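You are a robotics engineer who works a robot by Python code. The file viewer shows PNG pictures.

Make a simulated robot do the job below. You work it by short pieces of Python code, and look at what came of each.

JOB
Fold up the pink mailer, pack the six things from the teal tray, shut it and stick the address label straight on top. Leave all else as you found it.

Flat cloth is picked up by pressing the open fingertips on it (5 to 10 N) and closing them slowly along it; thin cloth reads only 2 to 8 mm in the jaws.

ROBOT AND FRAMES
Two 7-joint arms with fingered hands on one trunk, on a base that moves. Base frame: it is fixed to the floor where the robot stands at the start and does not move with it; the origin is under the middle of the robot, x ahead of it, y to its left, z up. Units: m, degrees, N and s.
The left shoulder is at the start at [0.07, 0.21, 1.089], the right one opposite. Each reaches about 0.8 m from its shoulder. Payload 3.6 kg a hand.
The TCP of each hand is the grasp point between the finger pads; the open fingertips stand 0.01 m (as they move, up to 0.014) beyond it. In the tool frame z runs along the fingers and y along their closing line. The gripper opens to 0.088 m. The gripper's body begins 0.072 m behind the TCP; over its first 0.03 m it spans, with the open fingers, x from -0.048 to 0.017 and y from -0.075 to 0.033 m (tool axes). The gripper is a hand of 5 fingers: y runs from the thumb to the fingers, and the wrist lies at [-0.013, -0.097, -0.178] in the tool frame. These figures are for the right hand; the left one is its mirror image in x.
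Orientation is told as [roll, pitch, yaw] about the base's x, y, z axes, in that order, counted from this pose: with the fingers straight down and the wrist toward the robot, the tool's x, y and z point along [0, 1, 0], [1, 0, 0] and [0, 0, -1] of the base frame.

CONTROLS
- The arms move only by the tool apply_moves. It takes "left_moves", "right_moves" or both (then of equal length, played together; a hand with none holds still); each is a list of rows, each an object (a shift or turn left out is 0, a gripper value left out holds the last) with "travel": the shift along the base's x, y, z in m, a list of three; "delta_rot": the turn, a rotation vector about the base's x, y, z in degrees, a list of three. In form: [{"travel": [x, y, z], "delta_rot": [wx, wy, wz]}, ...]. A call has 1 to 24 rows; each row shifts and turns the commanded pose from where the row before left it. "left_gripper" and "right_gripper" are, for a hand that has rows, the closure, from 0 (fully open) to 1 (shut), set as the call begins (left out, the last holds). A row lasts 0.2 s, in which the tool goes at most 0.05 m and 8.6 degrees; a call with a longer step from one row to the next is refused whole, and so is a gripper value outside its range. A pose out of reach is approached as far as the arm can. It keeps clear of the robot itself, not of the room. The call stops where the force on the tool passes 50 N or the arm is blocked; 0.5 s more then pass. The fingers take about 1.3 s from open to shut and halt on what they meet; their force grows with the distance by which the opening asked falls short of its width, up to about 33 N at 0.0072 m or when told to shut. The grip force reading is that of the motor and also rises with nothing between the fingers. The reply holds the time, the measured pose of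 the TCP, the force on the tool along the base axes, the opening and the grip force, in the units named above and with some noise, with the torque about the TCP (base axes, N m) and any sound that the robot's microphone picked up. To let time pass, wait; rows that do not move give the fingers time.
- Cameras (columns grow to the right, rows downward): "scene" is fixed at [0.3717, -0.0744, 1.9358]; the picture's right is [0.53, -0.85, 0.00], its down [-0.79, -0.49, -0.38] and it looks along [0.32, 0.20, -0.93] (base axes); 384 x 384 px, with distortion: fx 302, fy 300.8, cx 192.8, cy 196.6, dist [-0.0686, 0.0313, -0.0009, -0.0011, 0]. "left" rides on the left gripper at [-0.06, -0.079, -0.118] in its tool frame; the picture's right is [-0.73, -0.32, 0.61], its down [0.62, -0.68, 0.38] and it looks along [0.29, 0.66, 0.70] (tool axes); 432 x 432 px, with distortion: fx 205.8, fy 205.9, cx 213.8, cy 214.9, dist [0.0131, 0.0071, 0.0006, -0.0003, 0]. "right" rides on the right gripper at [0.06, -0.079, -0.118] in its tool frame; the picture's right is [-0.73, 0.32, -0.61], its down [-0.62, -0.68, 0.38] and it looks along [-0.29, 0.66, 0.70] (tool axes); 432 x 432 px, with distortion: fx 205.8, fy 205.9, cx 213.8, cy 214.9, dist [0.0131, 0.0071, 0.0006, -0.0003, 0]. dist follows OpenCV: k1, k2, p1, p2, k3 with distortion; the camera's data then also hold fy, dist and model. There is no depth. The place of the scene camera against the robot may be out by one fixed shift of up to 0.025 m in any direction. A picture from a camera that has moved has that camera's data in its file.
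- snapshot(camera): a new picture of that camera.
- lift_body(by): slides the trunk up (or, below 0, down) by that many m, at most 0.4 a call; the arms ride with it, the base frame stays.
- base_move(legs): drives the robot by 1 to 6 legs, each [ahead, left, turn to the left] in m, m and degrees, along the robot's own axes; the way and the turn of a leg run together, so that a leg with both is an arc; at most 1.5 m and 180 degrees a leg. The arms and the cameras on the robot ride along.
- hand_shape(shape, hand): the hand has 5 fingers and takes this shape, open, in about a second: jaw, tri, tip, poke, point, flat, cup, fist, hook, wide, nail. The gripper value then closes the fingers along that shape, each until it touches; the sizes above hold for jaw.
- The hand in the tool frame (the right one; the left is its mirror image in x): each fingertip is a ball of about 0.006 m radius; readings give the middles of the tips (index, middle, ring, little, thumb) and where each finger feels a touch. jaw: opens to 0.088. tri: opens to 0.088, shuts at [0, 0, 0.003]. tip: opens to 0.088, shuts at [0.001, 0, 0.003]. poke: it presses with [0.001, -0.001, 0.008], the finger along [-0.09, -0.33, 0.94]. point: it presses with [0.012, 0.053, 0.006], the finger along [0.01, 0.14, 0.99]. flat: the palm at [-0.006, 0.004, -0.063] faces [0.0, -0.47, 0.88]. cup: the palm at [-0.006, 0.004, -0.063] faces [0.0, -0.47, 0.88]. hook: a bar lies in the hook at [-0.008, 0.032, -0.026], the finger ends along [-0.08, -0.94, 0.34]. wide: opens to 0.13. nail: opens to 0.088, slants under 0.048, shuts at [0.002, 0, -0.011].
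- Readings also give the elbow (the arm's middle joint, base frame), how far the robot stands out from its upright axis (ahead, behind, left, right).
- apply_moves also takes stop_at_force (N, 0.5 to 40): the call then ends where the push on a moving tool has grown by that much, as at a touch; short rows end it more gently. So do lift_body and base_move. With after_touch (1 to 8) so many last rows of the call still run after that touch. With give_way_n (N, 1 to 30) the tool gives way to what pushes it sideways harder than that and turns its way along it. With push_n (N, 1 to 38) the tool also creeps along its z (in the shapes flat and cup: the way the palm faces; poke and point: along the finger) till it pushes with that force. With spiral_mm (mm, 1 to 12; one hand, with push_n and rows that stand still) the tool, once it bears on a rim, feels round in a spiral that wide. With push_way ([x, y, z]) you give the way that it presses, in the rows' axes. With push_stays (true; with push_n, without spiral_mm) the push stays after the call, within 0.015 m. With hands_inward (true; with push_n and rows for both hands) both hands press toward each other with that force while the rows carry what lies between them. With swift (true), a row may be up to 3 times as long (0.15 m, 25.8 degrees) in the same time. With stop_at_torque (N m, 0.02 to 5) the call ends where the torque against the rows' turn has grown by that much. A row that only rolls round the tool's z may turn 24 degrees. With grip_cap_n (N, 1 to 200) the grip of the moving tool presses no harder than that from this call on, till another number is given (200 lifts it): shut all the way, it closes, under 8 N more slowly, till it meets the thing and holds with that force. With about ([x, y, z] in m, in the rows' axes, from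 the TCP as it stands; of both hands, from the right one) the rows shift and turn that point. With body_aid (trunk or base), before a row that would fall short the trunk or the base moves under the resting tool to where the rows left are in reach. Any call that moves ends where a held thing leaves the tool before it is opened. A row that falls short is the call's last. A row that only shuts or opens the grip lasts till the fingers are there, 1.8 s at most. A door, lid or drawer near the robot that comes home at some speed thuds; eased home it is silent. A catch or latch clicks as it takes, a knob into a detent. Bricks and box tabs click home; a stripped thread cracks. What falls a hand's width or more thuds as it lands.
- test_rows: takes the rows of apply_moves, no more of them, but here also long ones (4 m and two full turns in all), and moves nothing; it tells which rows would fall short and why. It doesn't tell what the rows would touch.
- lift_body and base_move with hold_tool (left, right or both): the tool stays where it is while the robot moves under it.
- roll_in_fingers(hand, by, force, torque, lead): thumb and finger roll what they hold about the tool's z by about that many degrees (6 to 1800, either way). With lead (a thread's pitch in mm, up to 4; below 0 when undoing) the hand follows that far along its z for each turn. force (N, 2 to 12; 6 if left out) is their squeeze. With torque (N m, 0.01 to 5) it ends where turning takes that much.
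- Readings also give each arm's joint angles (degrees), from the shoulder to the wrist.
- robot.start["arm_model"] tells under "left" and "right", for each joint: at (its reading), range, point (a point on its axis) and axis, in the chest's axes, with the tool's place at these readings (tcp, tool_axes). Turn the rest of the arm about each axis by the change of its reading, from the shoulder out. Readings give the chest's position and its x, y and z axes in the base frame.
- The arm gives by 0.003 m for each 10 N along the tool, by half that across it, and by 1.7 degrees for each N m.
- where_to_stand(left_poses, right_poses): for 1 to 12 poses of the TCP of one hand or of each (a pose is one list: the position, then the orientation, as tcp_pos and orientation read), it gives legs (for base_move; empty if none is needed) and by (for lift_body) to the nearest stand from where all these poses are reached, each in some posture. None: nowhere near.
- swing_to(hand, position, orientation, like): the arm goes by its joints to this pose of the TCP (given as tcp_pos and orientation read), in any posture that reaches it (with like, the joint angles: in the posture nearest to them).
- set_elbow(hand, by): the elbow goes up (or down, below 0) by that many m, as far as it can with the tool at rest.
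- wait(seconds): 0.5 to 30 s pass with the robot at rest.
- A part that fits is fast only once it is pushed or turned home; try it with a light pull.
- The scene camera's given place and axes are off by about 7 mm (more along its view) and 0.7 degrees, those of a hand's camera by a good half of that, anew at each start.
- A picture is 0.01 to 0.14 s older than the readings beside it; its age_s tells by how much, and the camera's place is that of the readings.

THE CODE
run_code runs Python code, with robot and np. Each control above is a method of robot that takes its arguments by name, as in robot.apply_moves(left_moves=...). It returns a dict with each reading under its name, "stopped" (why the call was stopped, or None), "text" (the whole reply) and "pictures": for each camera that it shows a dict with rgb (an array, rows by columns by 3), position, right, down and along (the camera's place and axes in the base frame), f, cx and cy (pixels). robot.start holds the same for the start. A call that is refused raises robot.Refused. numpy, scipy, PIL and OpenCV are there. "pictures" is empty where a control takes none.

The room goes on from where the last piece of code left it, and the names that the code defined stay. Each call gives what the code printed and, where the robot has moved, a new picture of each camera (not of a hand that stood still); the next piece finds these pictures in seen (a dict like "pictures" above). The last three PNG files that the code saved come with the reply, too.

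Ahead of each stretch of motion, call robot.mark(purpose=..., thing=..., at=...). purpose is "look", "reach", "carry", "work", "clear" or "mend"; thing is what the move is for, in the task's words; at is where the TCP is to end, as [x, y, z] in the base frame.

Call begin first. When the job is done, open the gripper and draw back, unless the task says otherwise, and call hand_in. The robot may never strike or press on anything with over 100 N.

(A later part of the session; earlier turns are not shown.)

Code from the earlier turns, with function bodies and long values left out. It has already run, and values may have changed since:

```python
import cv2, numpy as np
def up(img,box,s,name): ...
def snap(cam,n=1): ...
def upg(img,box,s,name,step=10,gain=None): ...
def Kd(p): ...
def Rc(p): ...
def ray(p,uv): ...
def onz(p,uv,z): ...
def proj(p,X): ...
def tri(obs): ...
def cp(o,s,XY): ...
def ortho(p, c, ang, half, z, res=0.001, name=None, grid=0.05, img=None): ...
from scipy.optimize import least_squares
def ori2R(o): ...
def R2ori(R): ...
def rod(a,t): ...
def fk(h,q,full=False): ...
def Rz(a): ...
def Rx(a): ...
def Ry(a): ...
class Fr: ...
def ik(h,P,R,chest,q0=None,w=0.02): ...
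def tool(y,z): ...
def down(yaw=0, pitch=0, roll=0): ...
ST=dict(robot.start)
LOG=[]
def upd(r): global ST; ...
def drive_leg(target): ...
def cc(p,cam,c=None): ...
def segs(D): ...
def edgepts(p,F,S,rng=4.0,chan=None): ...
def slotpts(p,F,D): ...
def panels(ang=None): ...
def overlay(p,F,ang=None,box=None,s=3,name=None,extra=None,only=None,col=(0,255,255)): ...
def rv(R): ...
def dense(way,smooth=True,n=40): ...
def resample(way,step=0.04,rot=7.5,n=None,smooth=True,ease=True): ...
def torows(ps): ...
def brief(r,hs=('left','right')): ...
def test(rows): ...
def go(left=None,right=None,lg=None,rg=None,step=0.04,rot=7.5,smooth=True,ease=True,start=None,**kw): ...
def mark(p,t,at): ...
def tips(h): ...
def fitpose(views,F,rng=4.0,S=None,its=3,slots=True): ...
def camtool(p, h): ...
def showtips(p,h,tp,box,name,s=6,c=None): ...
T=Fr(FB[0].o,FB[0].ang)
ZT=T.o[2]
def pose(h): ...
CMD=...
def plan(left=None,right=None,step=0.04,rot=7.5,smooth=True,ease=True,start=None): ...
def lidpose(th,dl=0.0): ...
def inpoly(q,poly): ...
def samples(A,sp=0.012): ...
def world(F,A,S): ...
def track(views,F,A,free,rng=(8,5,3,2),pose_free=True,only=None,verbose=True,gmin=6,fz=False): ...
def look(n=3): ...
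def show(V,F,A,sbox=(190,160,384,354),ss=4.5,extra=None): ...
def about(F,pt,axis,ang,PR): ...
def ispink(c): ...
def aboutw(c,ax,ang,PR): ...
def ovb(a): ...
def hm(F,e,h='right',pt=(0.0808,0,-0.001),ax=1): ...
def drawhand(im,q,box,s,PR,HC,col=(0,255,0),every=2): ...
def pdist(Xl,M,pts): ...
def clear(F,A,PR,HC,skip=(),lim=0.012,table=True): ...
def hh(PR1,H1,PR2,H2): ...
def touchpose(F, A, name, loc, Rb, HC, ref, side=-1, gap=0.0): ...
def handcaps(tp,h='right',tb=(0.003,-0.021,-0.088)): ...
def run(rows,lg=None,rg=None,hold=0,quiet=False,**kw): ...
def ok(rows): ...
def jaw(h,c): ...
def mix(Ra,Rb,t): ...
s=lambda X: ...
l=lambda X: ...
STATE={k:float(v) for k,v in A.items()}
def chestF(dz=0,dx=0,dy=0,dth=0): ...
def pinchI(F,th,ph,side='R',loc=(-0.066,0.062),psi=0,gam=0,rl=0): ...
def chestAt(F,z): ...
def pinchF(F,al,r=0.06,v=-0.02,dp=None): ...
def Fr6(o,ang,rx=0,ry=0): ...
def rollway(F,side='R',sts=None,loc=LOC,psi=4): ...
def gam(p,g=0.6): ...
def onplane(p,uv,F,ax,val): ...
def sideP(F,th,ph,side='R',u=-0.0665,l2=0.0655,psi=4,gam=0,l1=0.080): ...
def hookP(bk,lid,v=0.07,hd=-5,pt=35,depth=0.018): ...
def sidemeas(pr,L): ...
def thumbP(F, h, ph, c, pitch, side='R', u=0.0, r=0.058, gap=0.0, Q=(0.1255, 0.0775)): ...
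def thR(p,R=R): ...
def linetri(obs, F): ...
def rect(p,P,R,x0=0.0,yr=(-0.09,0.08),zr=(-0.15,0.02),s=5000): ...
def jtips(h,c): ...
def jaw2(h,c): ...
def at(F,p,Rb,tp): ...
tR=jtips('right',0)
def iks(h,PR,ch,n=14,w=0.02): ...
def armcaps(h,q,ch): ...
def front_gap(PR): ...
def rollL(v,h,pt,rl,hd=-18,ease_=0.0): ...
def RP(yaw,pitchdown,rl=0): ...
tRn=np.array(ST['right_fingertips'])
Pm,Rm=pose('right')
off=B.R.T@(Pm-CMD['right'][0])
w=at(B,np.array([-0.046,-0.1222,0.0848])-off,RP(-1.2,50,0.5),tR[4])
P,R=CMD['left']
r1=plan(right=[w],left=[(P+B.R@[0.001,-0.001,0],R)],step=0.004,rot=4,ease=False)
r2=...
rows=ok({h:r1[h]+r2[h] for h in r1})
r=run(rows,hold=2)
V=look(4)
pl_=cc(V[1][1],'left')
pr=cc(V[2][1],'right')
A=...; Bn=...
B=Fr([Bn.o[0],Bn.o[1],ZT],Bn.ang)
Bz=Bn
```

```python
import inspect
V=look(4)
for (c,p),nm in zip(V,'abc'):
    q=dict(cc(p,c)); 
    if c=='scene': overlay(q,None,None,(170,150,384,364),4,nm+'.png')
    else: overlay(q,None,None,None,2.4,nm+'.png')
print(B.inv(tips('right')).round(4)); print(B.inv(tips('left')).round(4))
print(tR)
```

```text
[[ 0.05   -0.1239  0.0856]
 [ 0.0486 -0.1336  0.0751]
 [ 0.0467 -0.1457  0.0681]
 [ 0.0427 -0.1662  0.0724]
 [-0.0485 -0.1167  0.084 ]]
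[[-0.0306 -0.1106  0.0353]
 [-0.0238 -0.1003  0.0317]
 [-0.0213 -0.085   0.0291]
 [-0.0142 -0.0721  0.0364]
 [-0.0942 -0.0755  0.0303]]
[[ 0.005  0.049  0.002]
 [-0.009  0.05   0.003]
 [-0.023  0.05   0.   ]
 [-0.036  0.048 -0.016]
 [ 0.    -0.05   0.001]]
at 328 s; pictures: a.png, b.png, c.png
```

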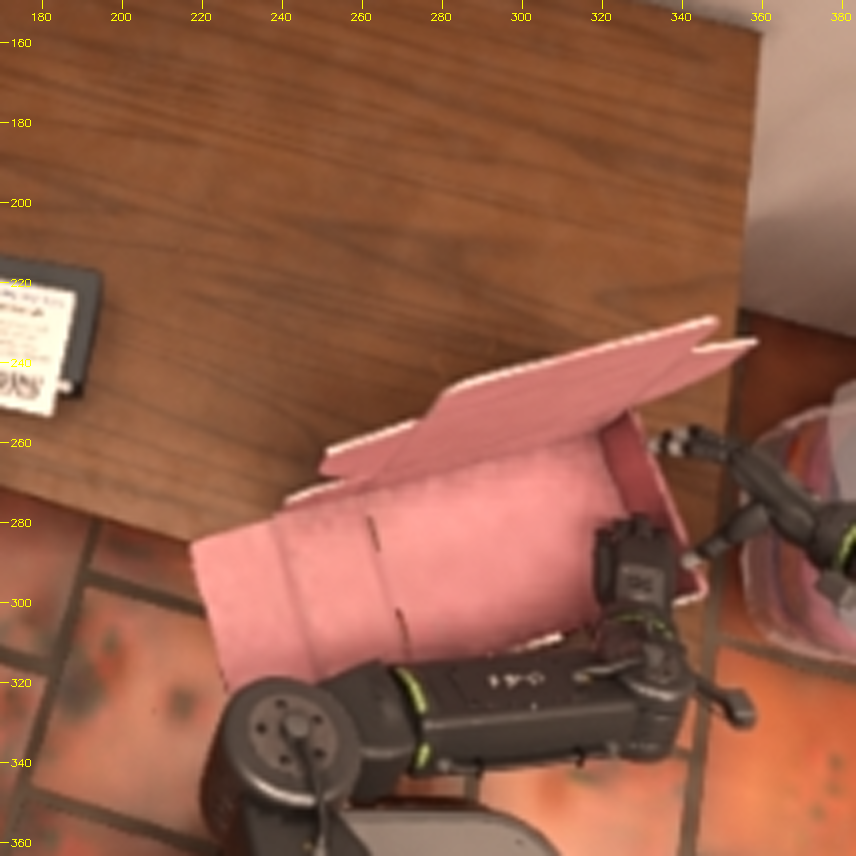

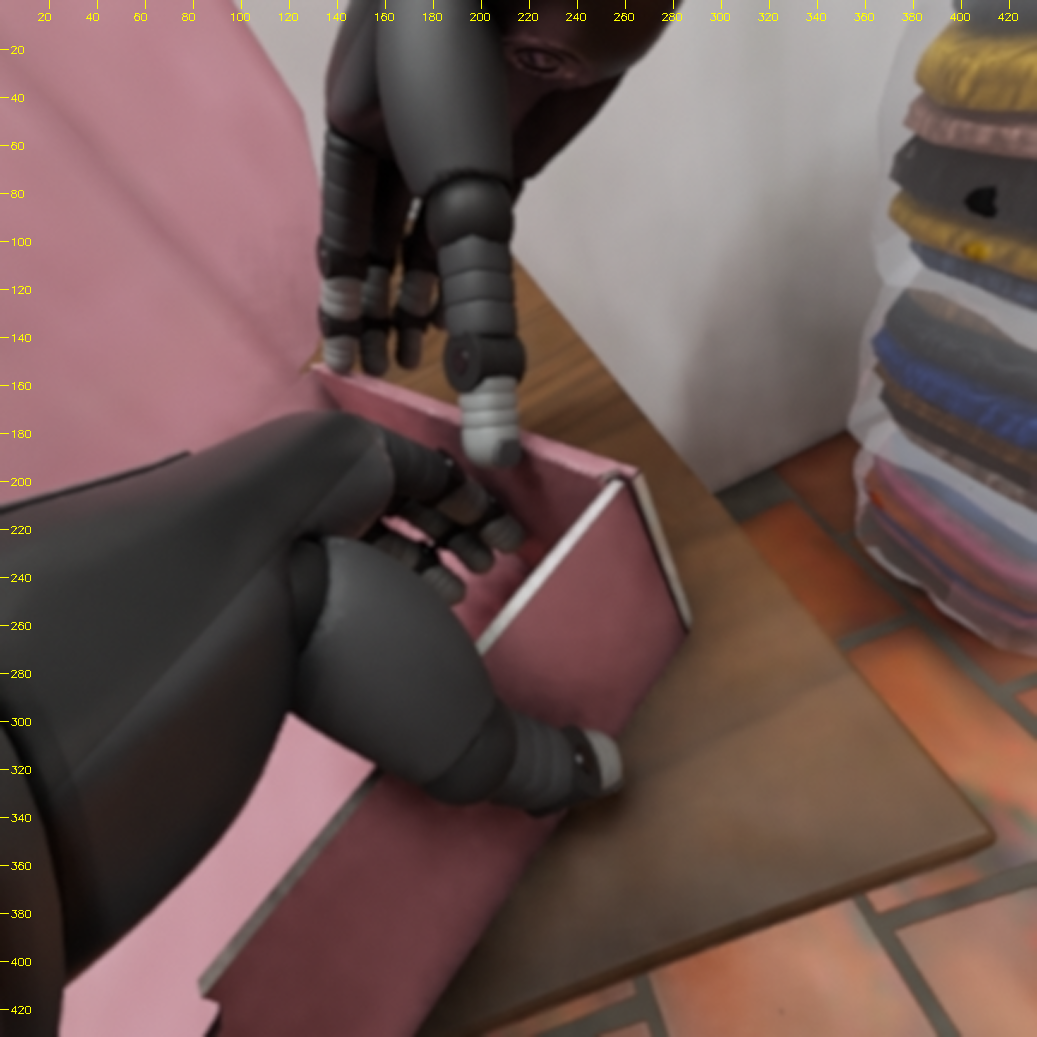

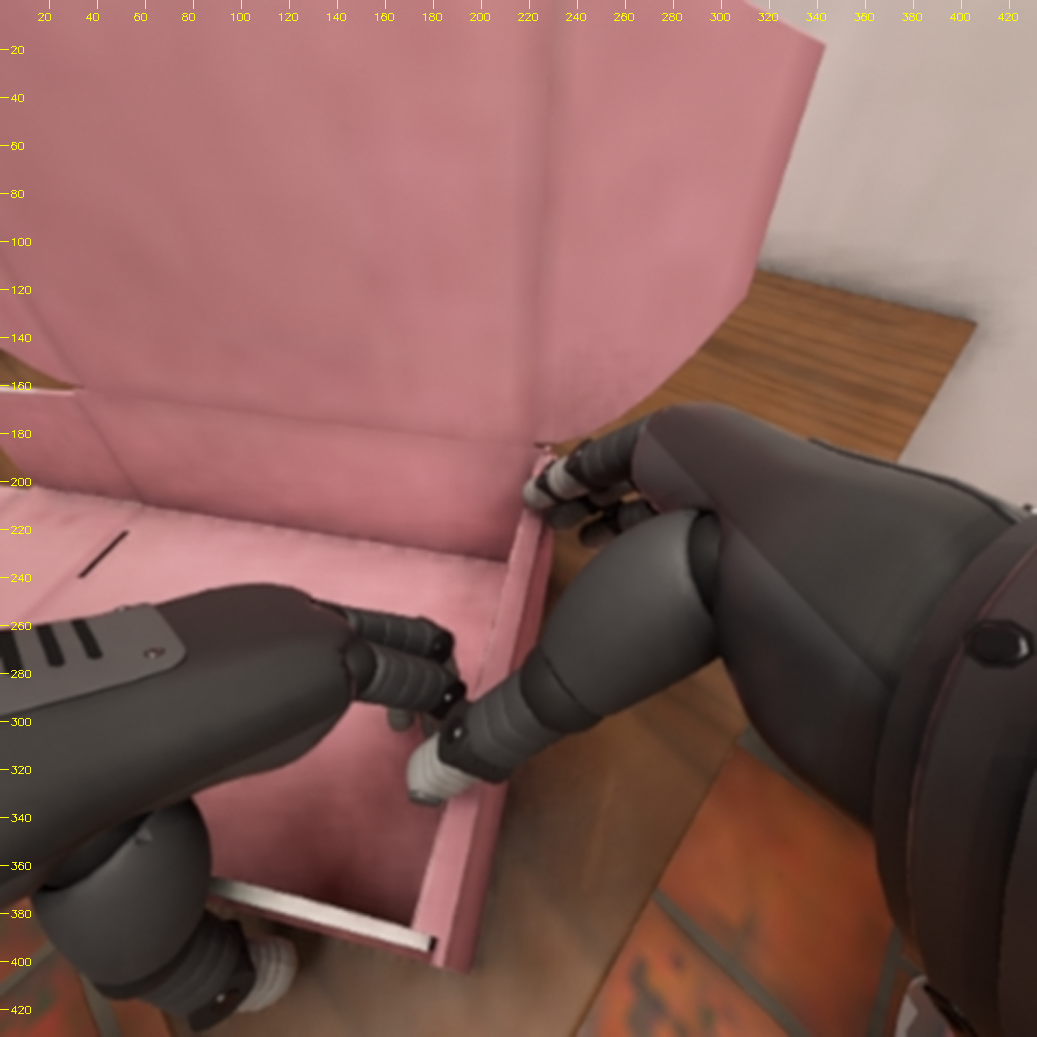

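```python
pl=cc(V[1][1],'left'); pr=cc(V[2][1],'right')
def gshow(p,box,s,name,g=0.7,F=None,A=None,only=None):
    q=dict(p); q['rgb']=(255*(p['rgbf']/255.)**g).clip(0,255).astype(np.uint8); overlay(q,F,A,box,s,name,only=only)
gshow(pl,(120,120,300,300),5.5,'a.png'); gshow(pr,(140,170,270,420),4,'b.png')
print(pose('right')[0],CMD['right'][0]); print(B.inv(pose('right')[0]))
r=robot.wait(seconds=0.5); upd(r); print(r['text'])
```

```text
[ 0.7592 -0.4233  0.8678] [ 0.7601 -0.423   0.867 ]
[-0.0005 -0.1229  0.084 ]
time_s: 329.0
left_tcp_pos: [0.6965, -0.4426, 0.8198]
left_orientation: [-16.4, -4.2, 19.4]
left_wrist_force: [-3.5, 1.5, 1.1]
left_mean force: [-3.23, 1.29, 1.12]
left_moment: [0.08, -0.05, 0.23]
left_opening: 0.0588
left_finger_force: 0.6
left_shape: jaw
left_fingertips: [[-0.0043, 0.0342, 0.0029], [0.0085, 0.0354, 0.003], [0.0234, 0.0306, 0.001], [0.0354, 0.0317, -0.0101], [-0.0016, -0.0386, 0.0019]]
left_touch: [[-0.0076, 0.0387, 0.0053], -, -, -, [0.002, -0.0306, -0.045]]
left_joint angles: [56.9, 15.4, -97.7, 94.9, 13.6, -57.0, 95.7]
left_elbow: [0.3852, -0.2083, 1.0572]
right_tcp_pos: [0.7577, -0.4241, 0.8696]
right_orientation: [40.1, 0.6, 39.3]
right_wrist_force: [2.9, -2.1, 2.1]
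right_mean force: [2.68, -1.29, 0.9]
right_moment: [0.02, -0.05, -0.19]
right_opening: 0.0857
right_finger_force: 0.0
right_shape: jaw
right_fingertips: [[0.005, 0.0502, 0.0015], [-0.0093, 0.05, 0.0032], [-0.0232, 0.0496, 0.0007], [-0.0363, 0.0479, -0.016], [0.0014, -0.0498, 0.0028]]
right_touch: [-, [-0.006, 0.0528, 0.0097], -, -, -]
right_joint angles: [83.2, 46.8, -124.0, 96.3, -8.5, -4.7, 146.0]
right_elbow: [0.7158, -0.8041, 1.1839]
trunk travel left (down, up): [-0.763, 0.177]
robot x, y, heading: [0.2488, -0.6006, 31.2]
stands out: [0.596, 0.267, 0.323, 0.496]
chest position: [0.2505, -0.5987, 1.2267]
chest axes: [[0.8546, 0.5193, -0.0027], [-0.5193, 0.8546, 0.0009], [0.0027, 0.0006, 1.0]]
at 329 s; pictures: scene, a.png, b.png
```

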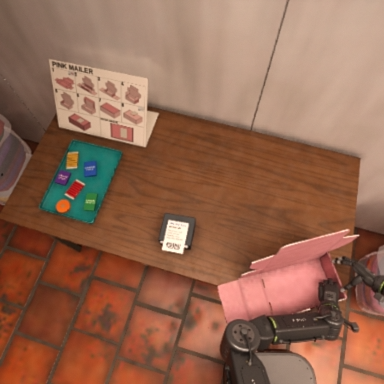

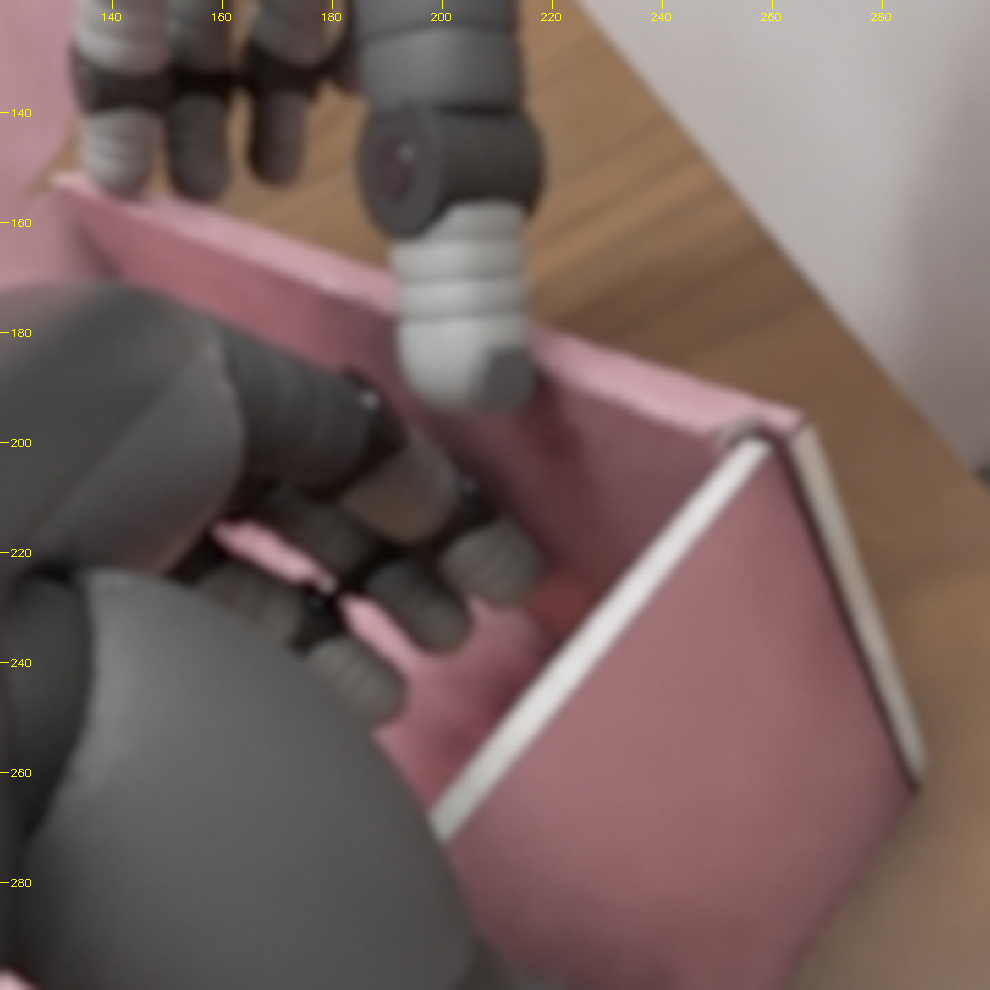

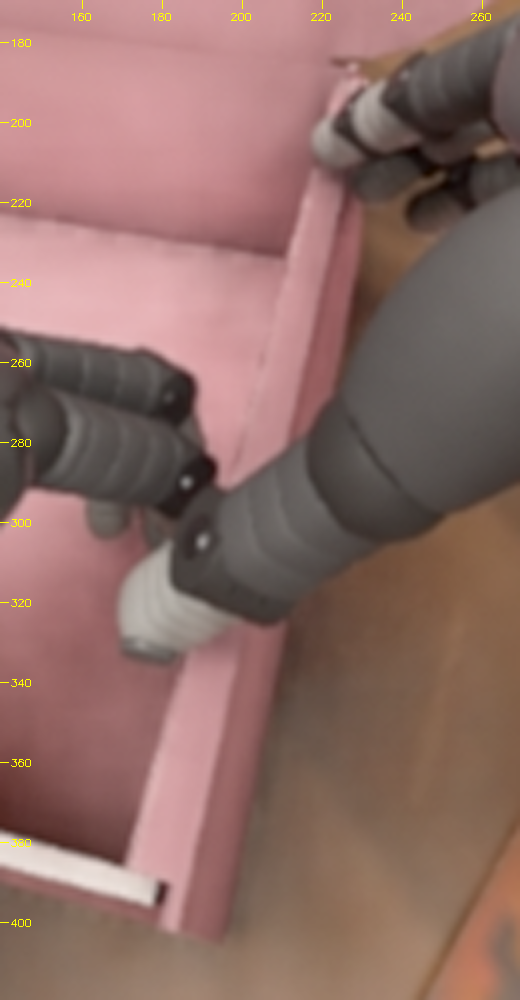

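```python
def tipsB(h,PR=None):
    P,R=PR or pose(h); return B.inv(P+np.array(ST[h+'_fingertips'])@R.T)
def rotabout(PR,F,pt,Rl,shift=(0,0,0)):
    Rw=F.R@Rl@F.R.T; c=F.p(np.array(pt)); return (c+Rw@(PR[0]-c)+F.R@np.array(shift),Rw@PR[1])
tb=tipsB('right'); piv=tb[1]
w1=rotabout(CMD['right'],B,piv,Rz(0.6)@Ry(1.8),(0,0,0.001))
w2=rotabout(CMD['right'],B,piv,Rz(2.3)@Ry(1.6),(0,0,0.001))
w3=rotabout(CMD['right'],B,piv,Rz(2.3)@Ry(0.6),(0,0,-0.006))
for w in (CMD['right'],w1,w2,w3): print(tipsB('right',w)[[0,1,4]].round(4).tolist())
mark('work','right inner wall: press its top down',w3[0])
r=run({'right':torows([CMD['right'],w1,w2])})
print(tipsB('right')[[0,1,4]].round(4))
rows={'right':torows(resample([CMD['right'],w3],0.002,1,None,False,False))}
r=run(rows,stop_at_force=7)
print(tipsB('right')[[0,1,4]].round(4), ST['right_touch'],ST['right_fingertips'],ST['left_wrist_force'])
```

```text
[[0.0508, -0.1242, 0.0848], [0.0494, -0.1339, 0.0743], [-0.0488, -0.1151, 0.0824]]
[[0.051, -0.1241, 0.0857], [0.0494, -0.1339, 0.0753], [-0.0487, -0.1161, 0.0864]]
[[0.0507, -0.1241, 0.0857], [0.0494, -0.1339, 0.0753], [-0.0492, -0.119, 0.0861]]
[[0.0505, -0.1241, 0.0788], [0.0494, -0.1339, 0.0683], [-0.0494, -0.119, 0.0774]]
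t 329.8 stopped: None
  right [0.7576, -0.4244, 0.8713] [39.9, 2.0, 41.7] F [3.8, -0.8, 0.3] M [0.01, -0.07, -0.15] open 0.0856 grip 0.0 q [85.8, 45.8, -126.8, 94.9, -7.4, -0.9, 146.0]
  | left_touch: [[-0.0073, 0.0388, 0.0045], -, -, -, [0.0019, -0.0303, -0.0449]]
  | right_touch: [-, [-0.0066, 0.0516, 0.0102], -, -, -]
  | right joints allow a turn about the tool's z of: [20.0, -80.0]
  err right [-2.1 -0.5  0.9] [ 0.1 -0.1 -0.2]
[[ 0.0489 -0.1231  0.0868]
 [ 0.0474 -0.1326  0.0752]
 [-0.0512 -0.1192  0.0883]]
t 331.3 stopped: stopped in row 4 (right hand): the force on the tool changed by as much as was asked; the commanded pose now lies on the row's line, as far along as the tool got
  right [0.7587, -0.4254, 0.867] [40.0, 1.4, 41.2] F [0.8, -0.4, 4.1] M [-0.07, 0.05, -0.18] open 0.0873 grip 0.0 q [84.0, 46.3, -125.1, 94.7, -7.7, -1.5, 145.1]
  | left_touch: [[-0.0076, 0.0386, 0.0058], -, -, -, [0.0017, -0.0301, -0.0446]]
  | right_touch: [[0.0055, 0.0486, 0.0071], [-0.0059, 0.0496, 0.0102], -, -, [-0.0027, -0.0517, 0.004]]
  | right joints allow a turn about the tool's z of: [140.0, -80.0]
  | stopped in row 4 (right hand): the force on the tool changed by as much as was asked; the commanded pose now lies on the row's line, as far along as the tool got
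  err right [0. 0. 0.] [0. 0. 0.]
[[ 0.0483 -0.1227  0.0848]
 [ 0.0449 -0.1331  0.0741]
 [-0.0525 -0.118   0.0868]] [[0.0055, 0.0486, 0.0071], [-0.0059, 0.0496, 0.0102], None, None, [-0.0027, -0.0517, 0.004]] [[0.0051, 0.0493, 0.0024], [-0.01, 0.047, 0.0038], [-0.0232, 0.0496, 0.0007], [-0.0363, 0.0479, -0.016], [0.0021, -0.0516, 0.0003]] [-2.1, 0.5, 1.3]
at 331 s; pictures: scene
```

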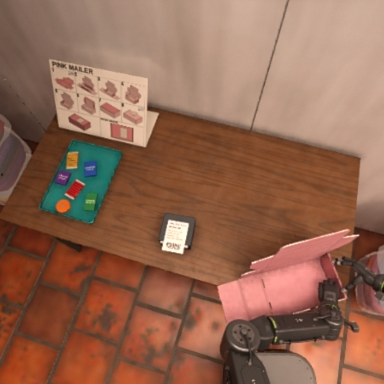

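```python
def sh(h,F,d,Rl=None,piv=None):
    P,R=CMD[h]
    if Rl is None: return (P+F.R@np.array(d),R)
    return rotabout(CMD[h],F,piv,Rl,d)
def rep(hs=('left','right'),F=None):
    F=F or B
    for h in hs:
        P,R=pose(h); tp=F.inv(P+np.array(ST[h+'_fingertips'])@R.T)
        f=ST.get(h+'_mean force') or ST[h+'_wrist_force']
        print(h,'F',(F.R.T@np.array(ST[h+'_wrist_force'])).round(1),'tips',tp[[0,1,2,4]].round(4).tolist())
        print('    touch',[None if t is None else F.inv(P+R@np.array(t)).round(4).tolist() for t in ST[h+'_touch']])
wl=sh('left',B,(0,-0.003,0)); wr=sh('right',B,(0,-0.001,-0.005))
rows={'left':torows(resample([CMD['left'],wl],0.002,1,3,False,False)),'right':torows(resample([CMD['right'],wr],0.002,1,3,False,False))}
r=run(rows,hold=2)
rep()
```

```text
t 332.6 stopped: None
  left [0.6973, -0.4447, 0.8194] [-16.3, -4.1, 19.6] F [-4.1, -0.1, 1.0] M [0.08, -0.04, 0.14] open 0.0584 grip 0.2 q [56.8, 14.7, -97.5, 93.9, 13.7, -57.0, 95.6]
  right [0.7579, -0.4251, 0.8658] [40.1, 1.1, 41.1] F [-0.2, -0.2, 12.3] M [0.02, 0.01, -0.31] open 0.0875 grip 0.1 q [82.7, 46.4, -123.9, 94.1, -7.9, -1.4, 144.7]
  | left_mean force: [-3.66, 0.14, 1.18]
  | left_touch: [[-0.0081, 0.0403, 0.0029], -, -, -, [0.0028, -0.0306, -0.0448]]
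  | right_mean force: [0.12, -0.47, 11.14]
  | right_touch: [[0.0051, 0.0499, 0.0052], -, -, -, [-0.0031, -0.0523, 0.0017]]
  | left joints allow a turn about the tool's z of: [150.0, -70.0]
  | right joints allow a turn about the tool's z of: [30.0, -80.0]
  err left [-0.7  1.6  1.4] [0.7 0.  0.8]
  err right [-1.3 -1.3  2.8] [ 0.2 -0.  -0. ]
left F [-2.9  2.9  1. ] tips [[-0.03, -0.1128, 0.0349], [-0.0231, -0.1025, 0.0321], [-0.0207, -0.0872, 0.0295], [-0.0937, -0.0781, 0.0306]]
    touch [[-0.0261, -0.1188, 0.0372], None, None, None, [-0.0817, -0.0646, 0.0746]]
right F [-0.3  0.  12.3] tips [[0.0491, -0.1234, 0.0838], [0.0462, -0.1336, 0.0731], [0.0446, -0.1464, 0.0659], [-0.0525, -0.1193, 0.0835]]
    touch [[0.0472, -0.122, 0.0807], None, None, None, [-0.0554, -0.122, 0.0802]]
at 333 s; pictures: scene
```

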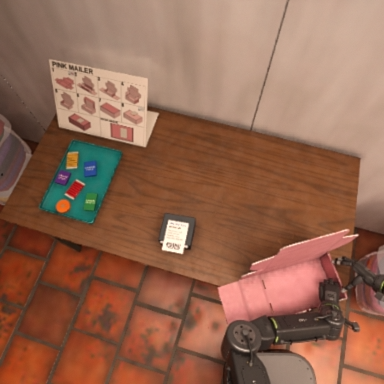

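```python
wl=sh('left',B,(0,-0.003,0)); wr=sh('right',B,(0,0,-0.004))
rows={'left':torows(resample([CMD['left'],wl],0.002,1,3,False,False)),'right':torows(resample([CMD['right'],wr],0.002,1,3,False,False))}
r=run(rows,hold=2)
rep()
V=look(3); pl=cc(V[1][1],'left'); pr=cc(V[2][1],'right')
gshow(pl,(120,120,300,300),5,'a.png'); gshow(pr,(140,170,270,420),4,'b.png')
```

```text
t 334.2 stopped: None
  left [0.6985, -0.4473, 0.819] [-16.1, -4.1, 19.7] F [-0.9, 1.9, -0.3] M [0.06, -0.02, 0.13] open 0.0586 grip 0.4 q [56.7, 14.2, -97.4, 93.6, 13.9, -57.2, 95.5]
  right [0.7585, -0.4258, 0.8642] [40.0, 0.8, 41.2] F [-1.5, -2.4, 19.5] M [0.21, -0.19, -0.38] open 0.0827 grip 0.1 q [81.8, 46.4, -123.0, 93.5, -8.2, -1.1, 144.2]
  | left_mean force: [-1.84, 1.03, 0.11]
  | left_touch: [[-0.007, 0.0402, 0.003], -, -, -, [0.0027, -0.0299, -0.0457]]
  | right_mean force: [-0.88, -2.11, 18.15]
  | right_touch: [[0.005, 0.0503, 0.0051], -, -, -, [-0.0037, -0.0533, -0.0009]]
  | left joints allow a turn about the tool's z of: [150.0, -70.0]
  | right joints allow a turn about the tool's z of: [30.0, -80.0]
  err left [-2.2 -0.1  1.7] [0.7 0.  0.7]
  err right [0.5 0.6 4. ] [ 0.5 -0.5  0. ]
left F [ 0.7  2.  -0.3] tips [[-0.0324, -0.116, 0.0351], [-0.0255, -0.1057, 0.0324], [-0.023, -0.0903, 0.0298], [-0.0959, -0.081, 0.0309]]
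    touch [[-0.0281, -0.121, 0.0371], None, None, None, [-0.0833, -0.0678, 0.0759]]
right F [-2.8 -0.6 19.5] tips [[0.0518, -0.1232, 0.0815], [0.0489, -0.1334, 0.0708], [0.0474, -0.1463, 0.0636], [-0.0509, -0.1201, 0.0797]]
    touch [[0.0502, -0.122, 0.0784], None, None, None, [-0.0539, -0.124, 0.0784]]
at 334 s; pictures: scene, right, left, a.png, b.png
```

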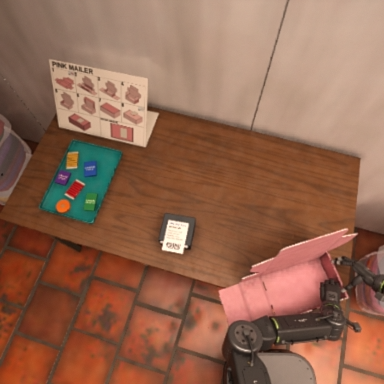

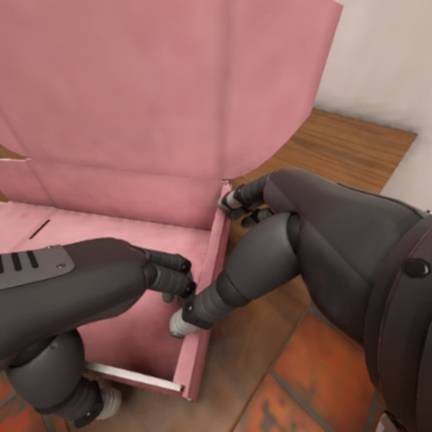

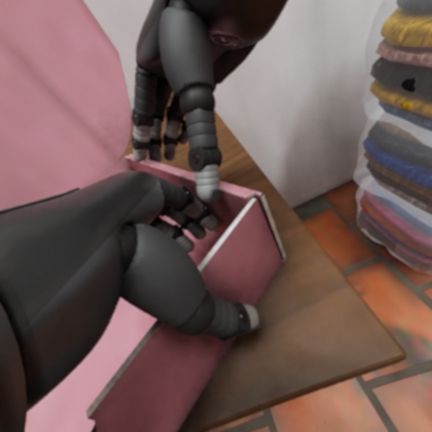

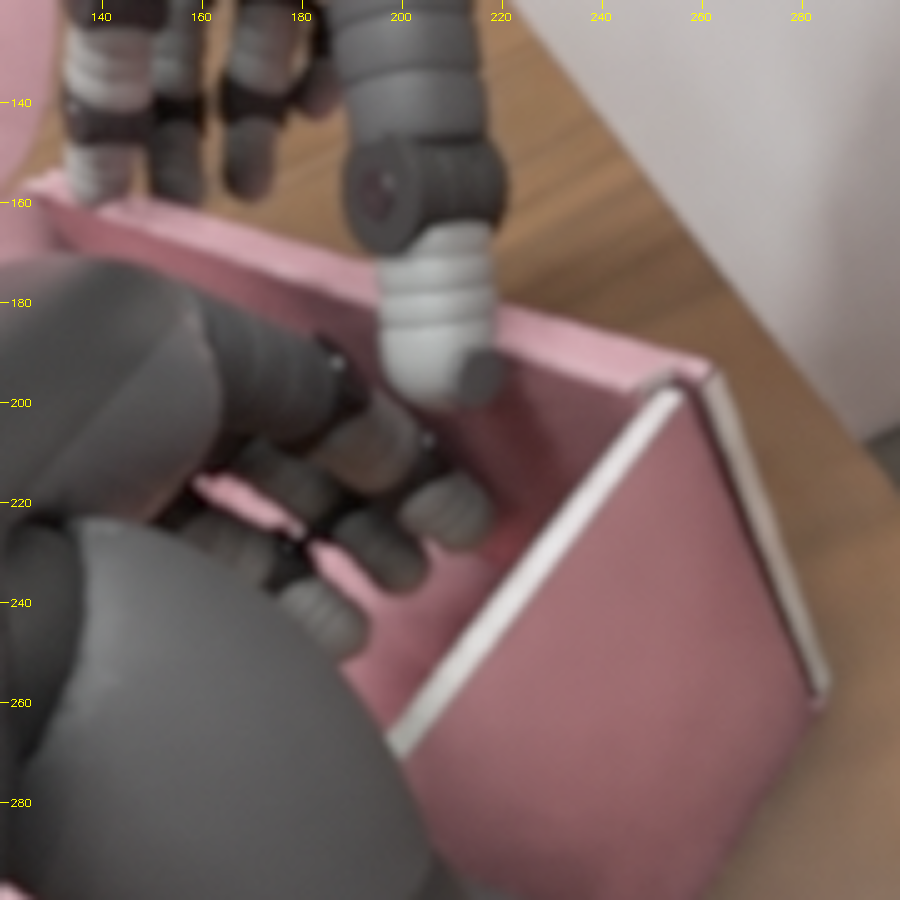

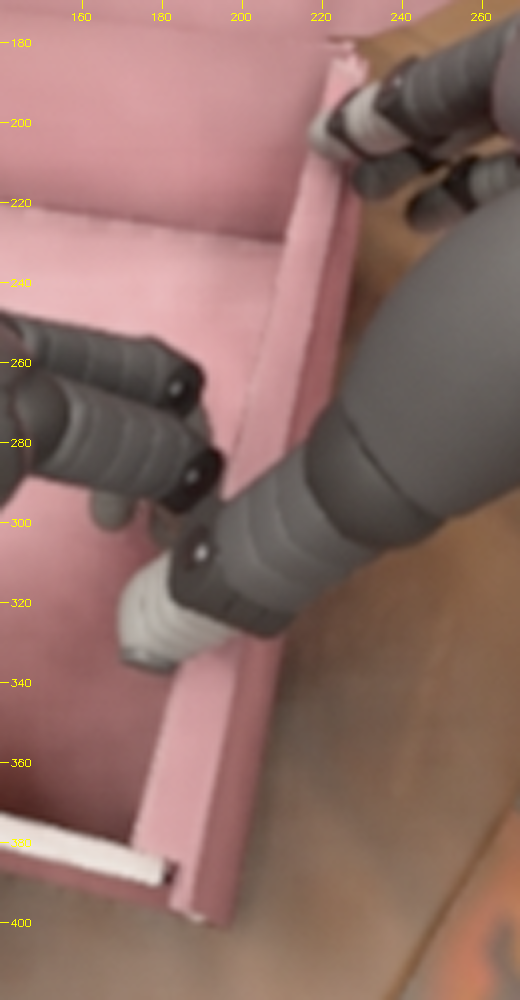

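```python
wl=sh('left',B,(0,-0.003,-0.001)); wr=sh('right',B,(0,0,-0.004))
rows={'left':torows(resample([CMD['left'],wl],0.002,1,3,False,False)),'right':torows(resample([CMD['right'],wr],0.002,1,3,False,False))}
r=run(rows,hold=2)
rep()
V=look(3); pl=cc(V[1][1],'left'); pr=cc(V[2][1],'right')
gshow(pl,(120,120,300,300),5,'a.png'); gshow(pr,(140,170,270,420),4,'b.png')
```

```text
t 335.8 stopped: None
  left [0.7008, -0.4491, 0.8187] [-16.3, -4.3, 19.9] F [-3.9, -0.6, 1.7] M [0.15, -0.06, 0.31] open 0.0584 grip 0.7 q [56.6, 13.5, -97.2, 92.6, 13.8, -57.2, 95.4]
  right [0.7608, -0.4257, 0.8623] [40.1, -0.3, 41.2] F [-1.1, -3.9, 22.1] M [0.65, -0.57, -0.42] open 0.0783 grip 0.1 q [79.8, 46.8, -120.8, 93.0, -9.0, -1.3, 143.1]
  | left_mean force: [-4.16, 0.11, 1.26]
  | left_touch: [[-0.0073, 0.0395, 0.0032], -, -, -, [0.0015, -0.031, -0.0458]]
  | right_mean force: [-0.74, -3.66, 23.17]
  | right_touch: [[0.0039, 0.0533, 0.0046], -, -, -, [-0.004, -0.0486, -0.0035]]
  | left joints allow a turn about the tool's z of: [150.0, -70.0]
  | right joints allow a turn about the tool's z of: [30.0, -80.0]
  err left [-1.2  0.2  2.3] [ 0.8 -0.   1. ]
  err right [1.9 0.2 6.1] [ 1.3 -1.3  0.1]
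left F [-3.1  2.4  1.7] tips [[-0.0321, -0.1183, 0.0354], [-0.0244, -0.109, 0.0321], [-0.022, -0.0936, 0.0295], [-0.095, -0.0848, 0.0304]]
    touch [[-0.0277, -0.1243, 0.0366], None, None, None, [-0.0841, -0.072, 0.0758]]
right F [-3.6 -1.9 22.1] tips [[0.0524, -0.1245, 0.0806], [0.0498, -0.1348, 0.0698], [0.0484, -0.1476, 0.0626], [-0.0477, -0.1224, 0.0767]]
    touch [[0.0538, -0.1247, 0.0771], None, None, None, [-0.0486, -0.1277, 0.0773]]
at 336 s; pictures: scene, left, a.png, b.png
```

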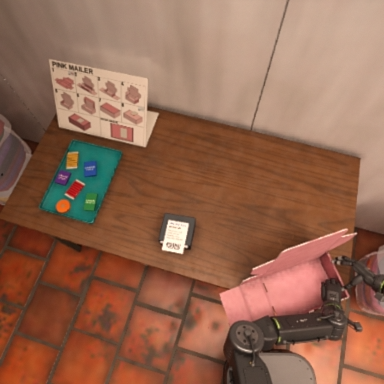

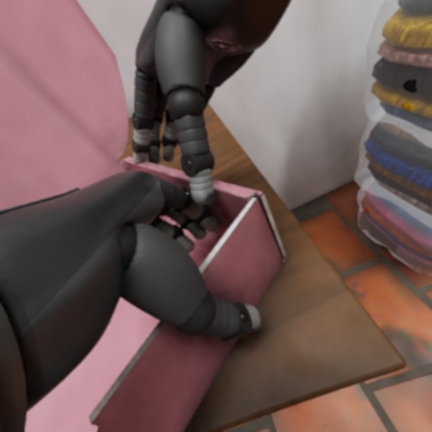

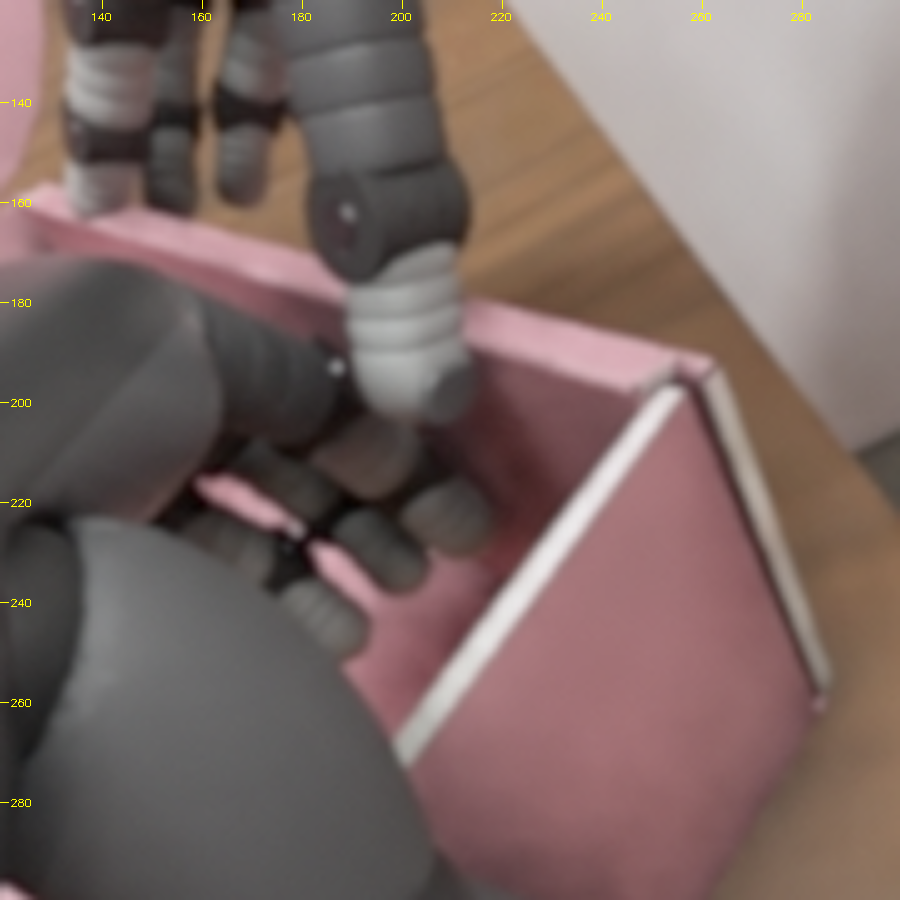

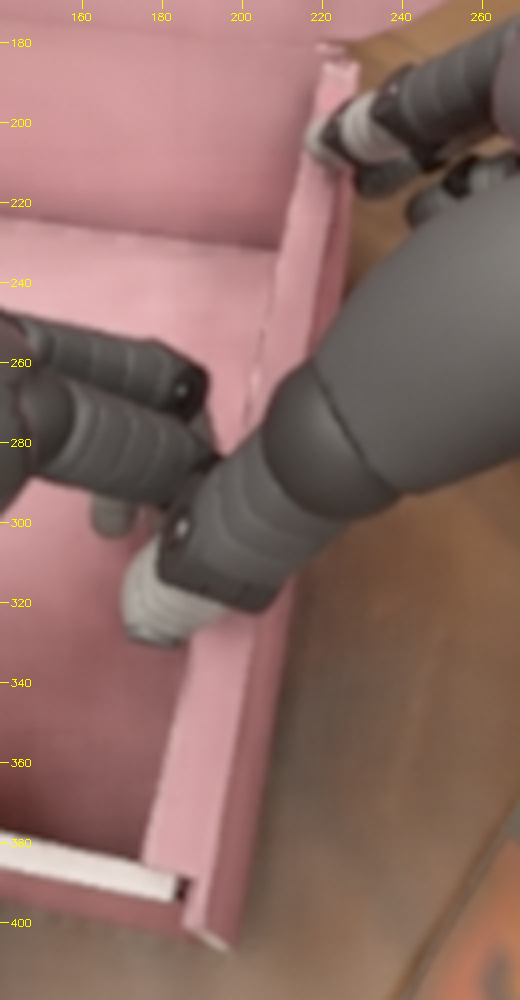

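```python
keys=set()
for l in LOG: keys|=set(l.keys())
print(sorted(keys))
for l in LOG:
    t=l['text'].lower()
    if 'click' in t or 'sound' in t or 'heard' in t or 'thud' in t: print(l.get('time_s'),[x for x in t.split('\n') if any(k in x for k in('click','sound','heard','thud'))])
V=look(8); pl=cc(V[1][1],'left'); pr=cc(V[2][1],'right')
gshow(pl,(225,175,295,275),10,'a.png'); gshow(pr,(160,340,220,415),12,'b.png'); gshow(pr,(185,170,245,290),8,'c.png')
```

```text
['chest axes', 'chest position', 'left hand out of reach, approached as far as the arm can', "left joints allow a turn about the tool's z of", 'left_elbow', 'left_finger_force', 'left_fingertips', 'left_joint angles', 'left_mean force', 'left_moment', 'left_opening', 'left_orientation', 'left_shape', 'left_still pressing with', 'left_tcp_pos', 'left_touch', 'left_wrist_force', "right joints allow a turn about the tool's z of", 'right_elbow', 'right_finger_force', 'right_fingertips', 'right_joint angles', 'right_mean force', 'right_moment', 'right_opening', 'right_orientation', 'right_shape', 'right_still pressing with', 'right_tcp_pos', 'right_touch', 'right_wrist_force', 'robot x, y, heading', 'stands out', 'stopped', 'stopped in row 4 (left hand)', 'stopped in row 4 (right hand)', 'stopped in row 5 (left hand)', 'stopped in row 7 (left hand)', 'text', 'time_s', 'trunk travel left (down, up)']
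at 336 s; pictures: a.png, b.png, c.png
```

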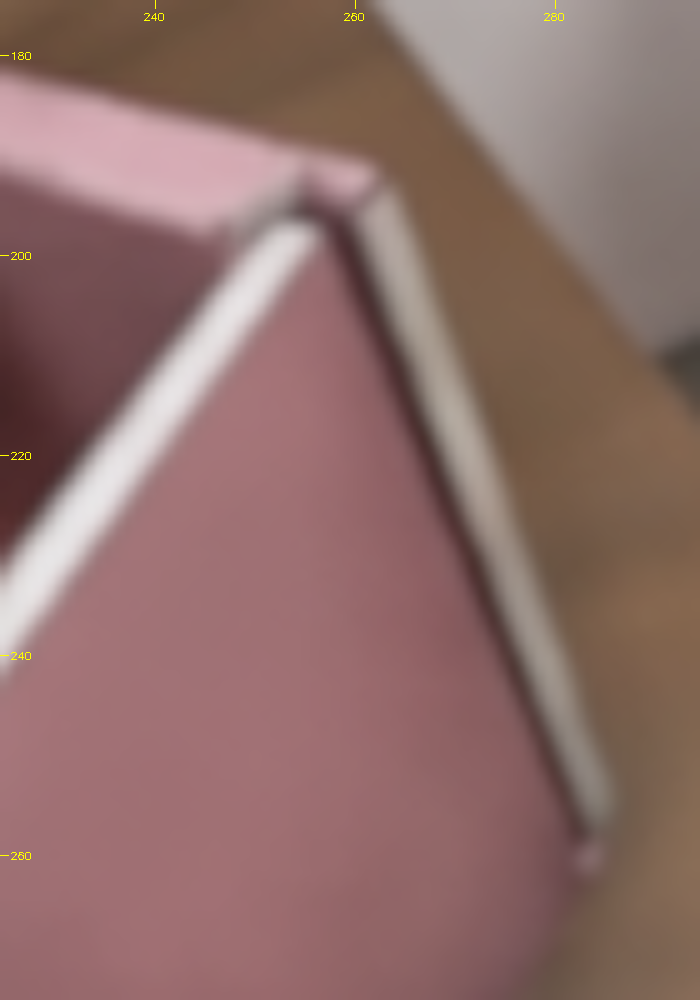

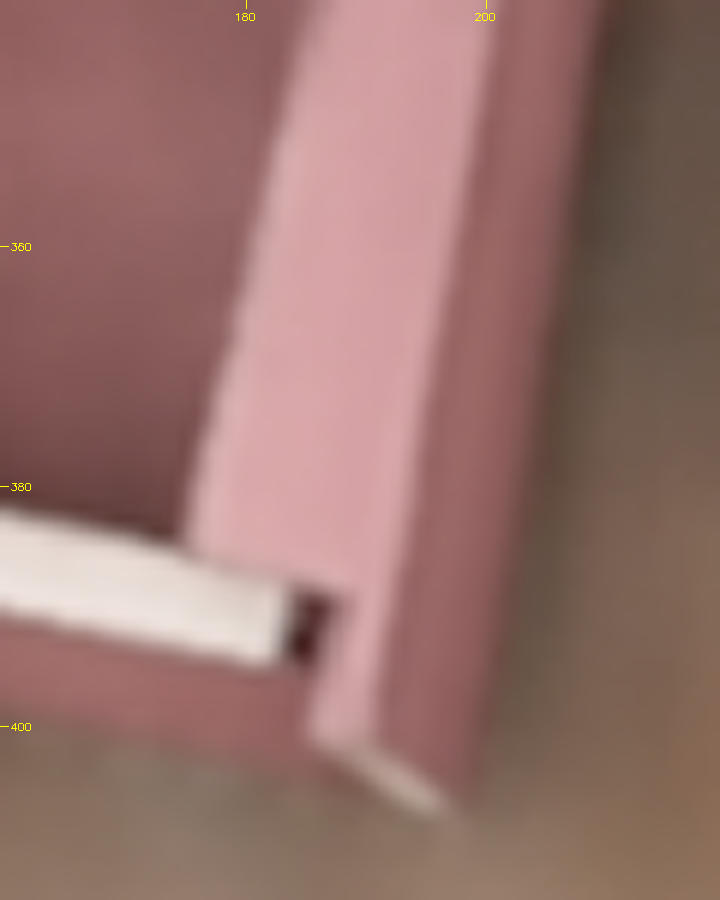

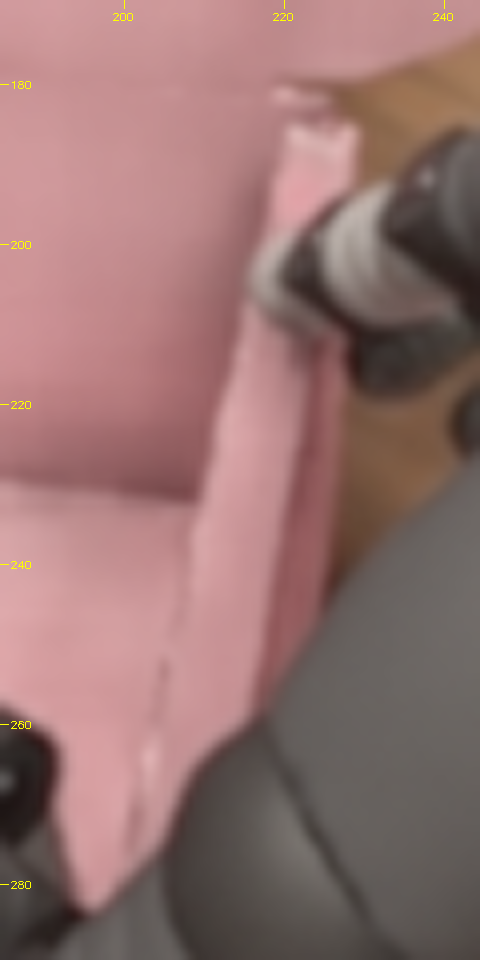

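```python
A=dict(STATE); A['back']=85
Bn,An=track(V,Bz,A,['back','front','lid'],only=['bottom','back','front','lid','dL','dR','tuck','sL','iL','eBL','eFL'])
B2=Fr([Bn.o[0],Bn.o[1],B.o[2]],Bn.ang)
def tr2(a,b,F): 
    o=tri([(pl,a),(pr,b)]); X=o[0] if isinstance(o,tuple) else o
    return F.inv(X).round(4), (o[1] if isinstance(o,tuple) else None)
for nm,a_,b_ in [('inner corner',(245,197.5),(175,385)),('notch',(255,191.5),(188.5,389)),('outer top front',(262.3,191.5),(190.5,401.5)),('front wall top outer',(257,197.5),(183,395)),('front wall top inner',(253,195.5),(184,389)),('outer foot',(285.5,254),(197,406))]:
    print(nm,tr2(a_,b_,B2))
for uv in [(208,236),(205,253),(203,263),(200.5,276)]: print(uv,onplane(pr,uv,B2,2,0.0).round(4),onplane(pr,uv,B2,2,0.003).round(4))
print('cam',B2.inv(pr['position']),B2.inv(pl['position']))
rep(F=B2)
```

```text
track [-0.1817 -0.0674] 33.9 {'back': 83.5, 'front': 89.3, 'lid': 0.0} med 0.39 [107, 12, 71]
inner corner (array([-0.0785, -0.1201,  0.0792]), [1.3, 1.6])
notch (array([-0.079 , -0.1269,  0.0766]), [0.4, 0.6])
outer top front (array([-0.0828, -0.1287,  0.0761]), [1.1, 1.5])
front wall top outer (array([-0.0814, -0.1247,  0.0751]), [0.6, 0.7])
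front wall top inner (array([-0.0792, -0.1246,  0.076 ]), [0.7, 0.9])
outer foot (array([-0.0828, -0.1281,  0.005 ]), [0.5, 0.7])
(208, 236) [ 0.0745 -0.1058  0.    ] [ 0.0721 -0.1063  0.003 ]
(205, 253) [ 0.0485 -0.1071  0.    ] [ 0.0466 -0.1076  0.003 ]
(203, 263) [ 0.0348 -0.1075  0.    ] [ 0.033 -0.108  0.003]
(200.5, 276) [ 0.0185 -0.1081  0.    ] [ 0.017  -0.1086  0.003 ]
cam [-0.0873 -0.141   0.208 ] [-0.1398 -0.0725  0.1552]
left F [-3.   2.6  1.7] tips [[-0.0326, -0.1131, 0.0354], [-0.0242, -0.1044, 0.0321], [-0.0207, -0.0892, 0.0295], [-0.093, -0.0752, 0.0304]]
    touch [[-0.0286, -0.1195, 0.0366], None, None, None, [-0.0811, -0.0632, 0.0758]]
right F [-3.7 -1.7 22.1] tips [[0.0513, -0.1254, 0.0806], [0.0479, -0.1354, 0.0698], [0.0456, -0.1481, 0.0626], [-0.0484, -0.116, 0.0767]]
    touch [[0.0527, -0.1257, 0.0771], None, None, None, [-0.0498, -0.1213, 0.0773]]
at 336 s; pictures: none, as the robot has not moved
```

```python
B=B2; Bz=Bn; STATE.update(back=83.5,front=89.3,lid=0)
PRr=pose('right'); PRl=pose('left')
Rb=B.R.T@PRr[1]
sol=least_squares(lambda x:(RP(*x)-Rb).ravel(),[0,50,0]); print('R now',sol.x.round(1))
print('CMD',least_squares(lambda x:(RP(*x)-B.R.T@CMD['right'][1]).ravel(),[0,50,0]).x.round(1),B.inv(CMD['right'][0]+CMD['right'][1]@tR[0]).round(4))
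def tp(w,F=None,t=None): return (F or B).inv(w[0]+(tR if t is None else t)@w[1].T)
HL=jaw2('left',0.22); HR=jaw2('right',0)
print('now hh',hh(PRr,HR,PRl,HL))
for pit in (62,68,74):
  for yaw,rl in ((4,-9),(5,-9),(6,-9)):
    w=at(B,(0.048,-0.1215,0.085),RP(yaw,pit,rl),tR[0])
    print(pit,yaw,rl,tp(w)[[1,2,4]].round(4).tolist(),hh(w,HR,PRl,HL),clear(Bz,STATE,w,HR,skip=('sR','iR','eBR','eFR')))
w=at(B,(0.048,-0.1215,0.085),RP(5,70,-9),tR[0])
test(plan(right=[w]))
```

```text
R now [-8.7 49.9 -0.5]
CMD [-8.8 50.   1.3] [ 0.0469 -0.1246  0.0721]
now hh (11, 't', 'f0p')
62 4 -9 [[0.051, -0.1332, 0.0778], [0.0526, -0.1469, 0.0739], [-0.049, -0.1332, 0.0681]] (17, 't0', 'f0m') {}
62 5 -9 [[0.0512, -0.1332, 0.0778], [0.053, -0.1468, 0.0739], [-0.0488, -0.1349, 0.0681]] (18, 't0', 'f0m') {}
62 6 -9 [[0.0514, -0.1331, 0.0778], [0.0534, -0.1467, 0.0739], [-0.0485, -0.1366, 0.0681]] (19, 't0', 'f0m') {}
68 4 -9 [[0.0508, -0.1339, 0.0791], [0.0522, -0.148, 0.0766], [-0.049, -0.1333, 0.0686]] (18, 't0', 'f0m') {}
68 5 -9 [[0.051, -0.1339, 0.0791], [0.0527, -0.1479, 0.0766], [-0.0488, -0.135, 0.0686]] (18, 't0', 'f0m') {}
68 6 -9 [[0.0513, -0.1338, 0.0791], [0.0531, -0.1478, 0.0766], [-0.0486, -0.1367, 0.0686]] (19, 't0', 'f0m') {}
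74 4 -9 [[0.0507, -0.1345, 0.0804], [0.0518, -0.1488, 0.0794], [-0.0491, -0.1334, 0.0691]] (18, 't0', 'f0m') {}
74 5 -9 [[0.0509, -0.1345, 0.0804], [0.0523, -0.1487, 0.0794], [-0.0489, -0.1351, 0.0691]] (19, 't0', 'f0m') {}
74 6 -9 [[0.0511, -0.1344, 0.0804], [0.0528, -0.1486, 0.0794], [-0.0486, -0.1368, 0.0691]] (20, 't0', 'f0m') {}
TEST 5 rows: every row is in reach
right fingertips at the last pose, as now bent (base frame): [[0.789, -0.385, 0.867], [0.801, -0.391, 0.861], [0.813, -0.399, 0.859], [0.826, -0.412, 0.869], [0.739, -0.467, 0.851]]
at 336 s; pictures: scene
```

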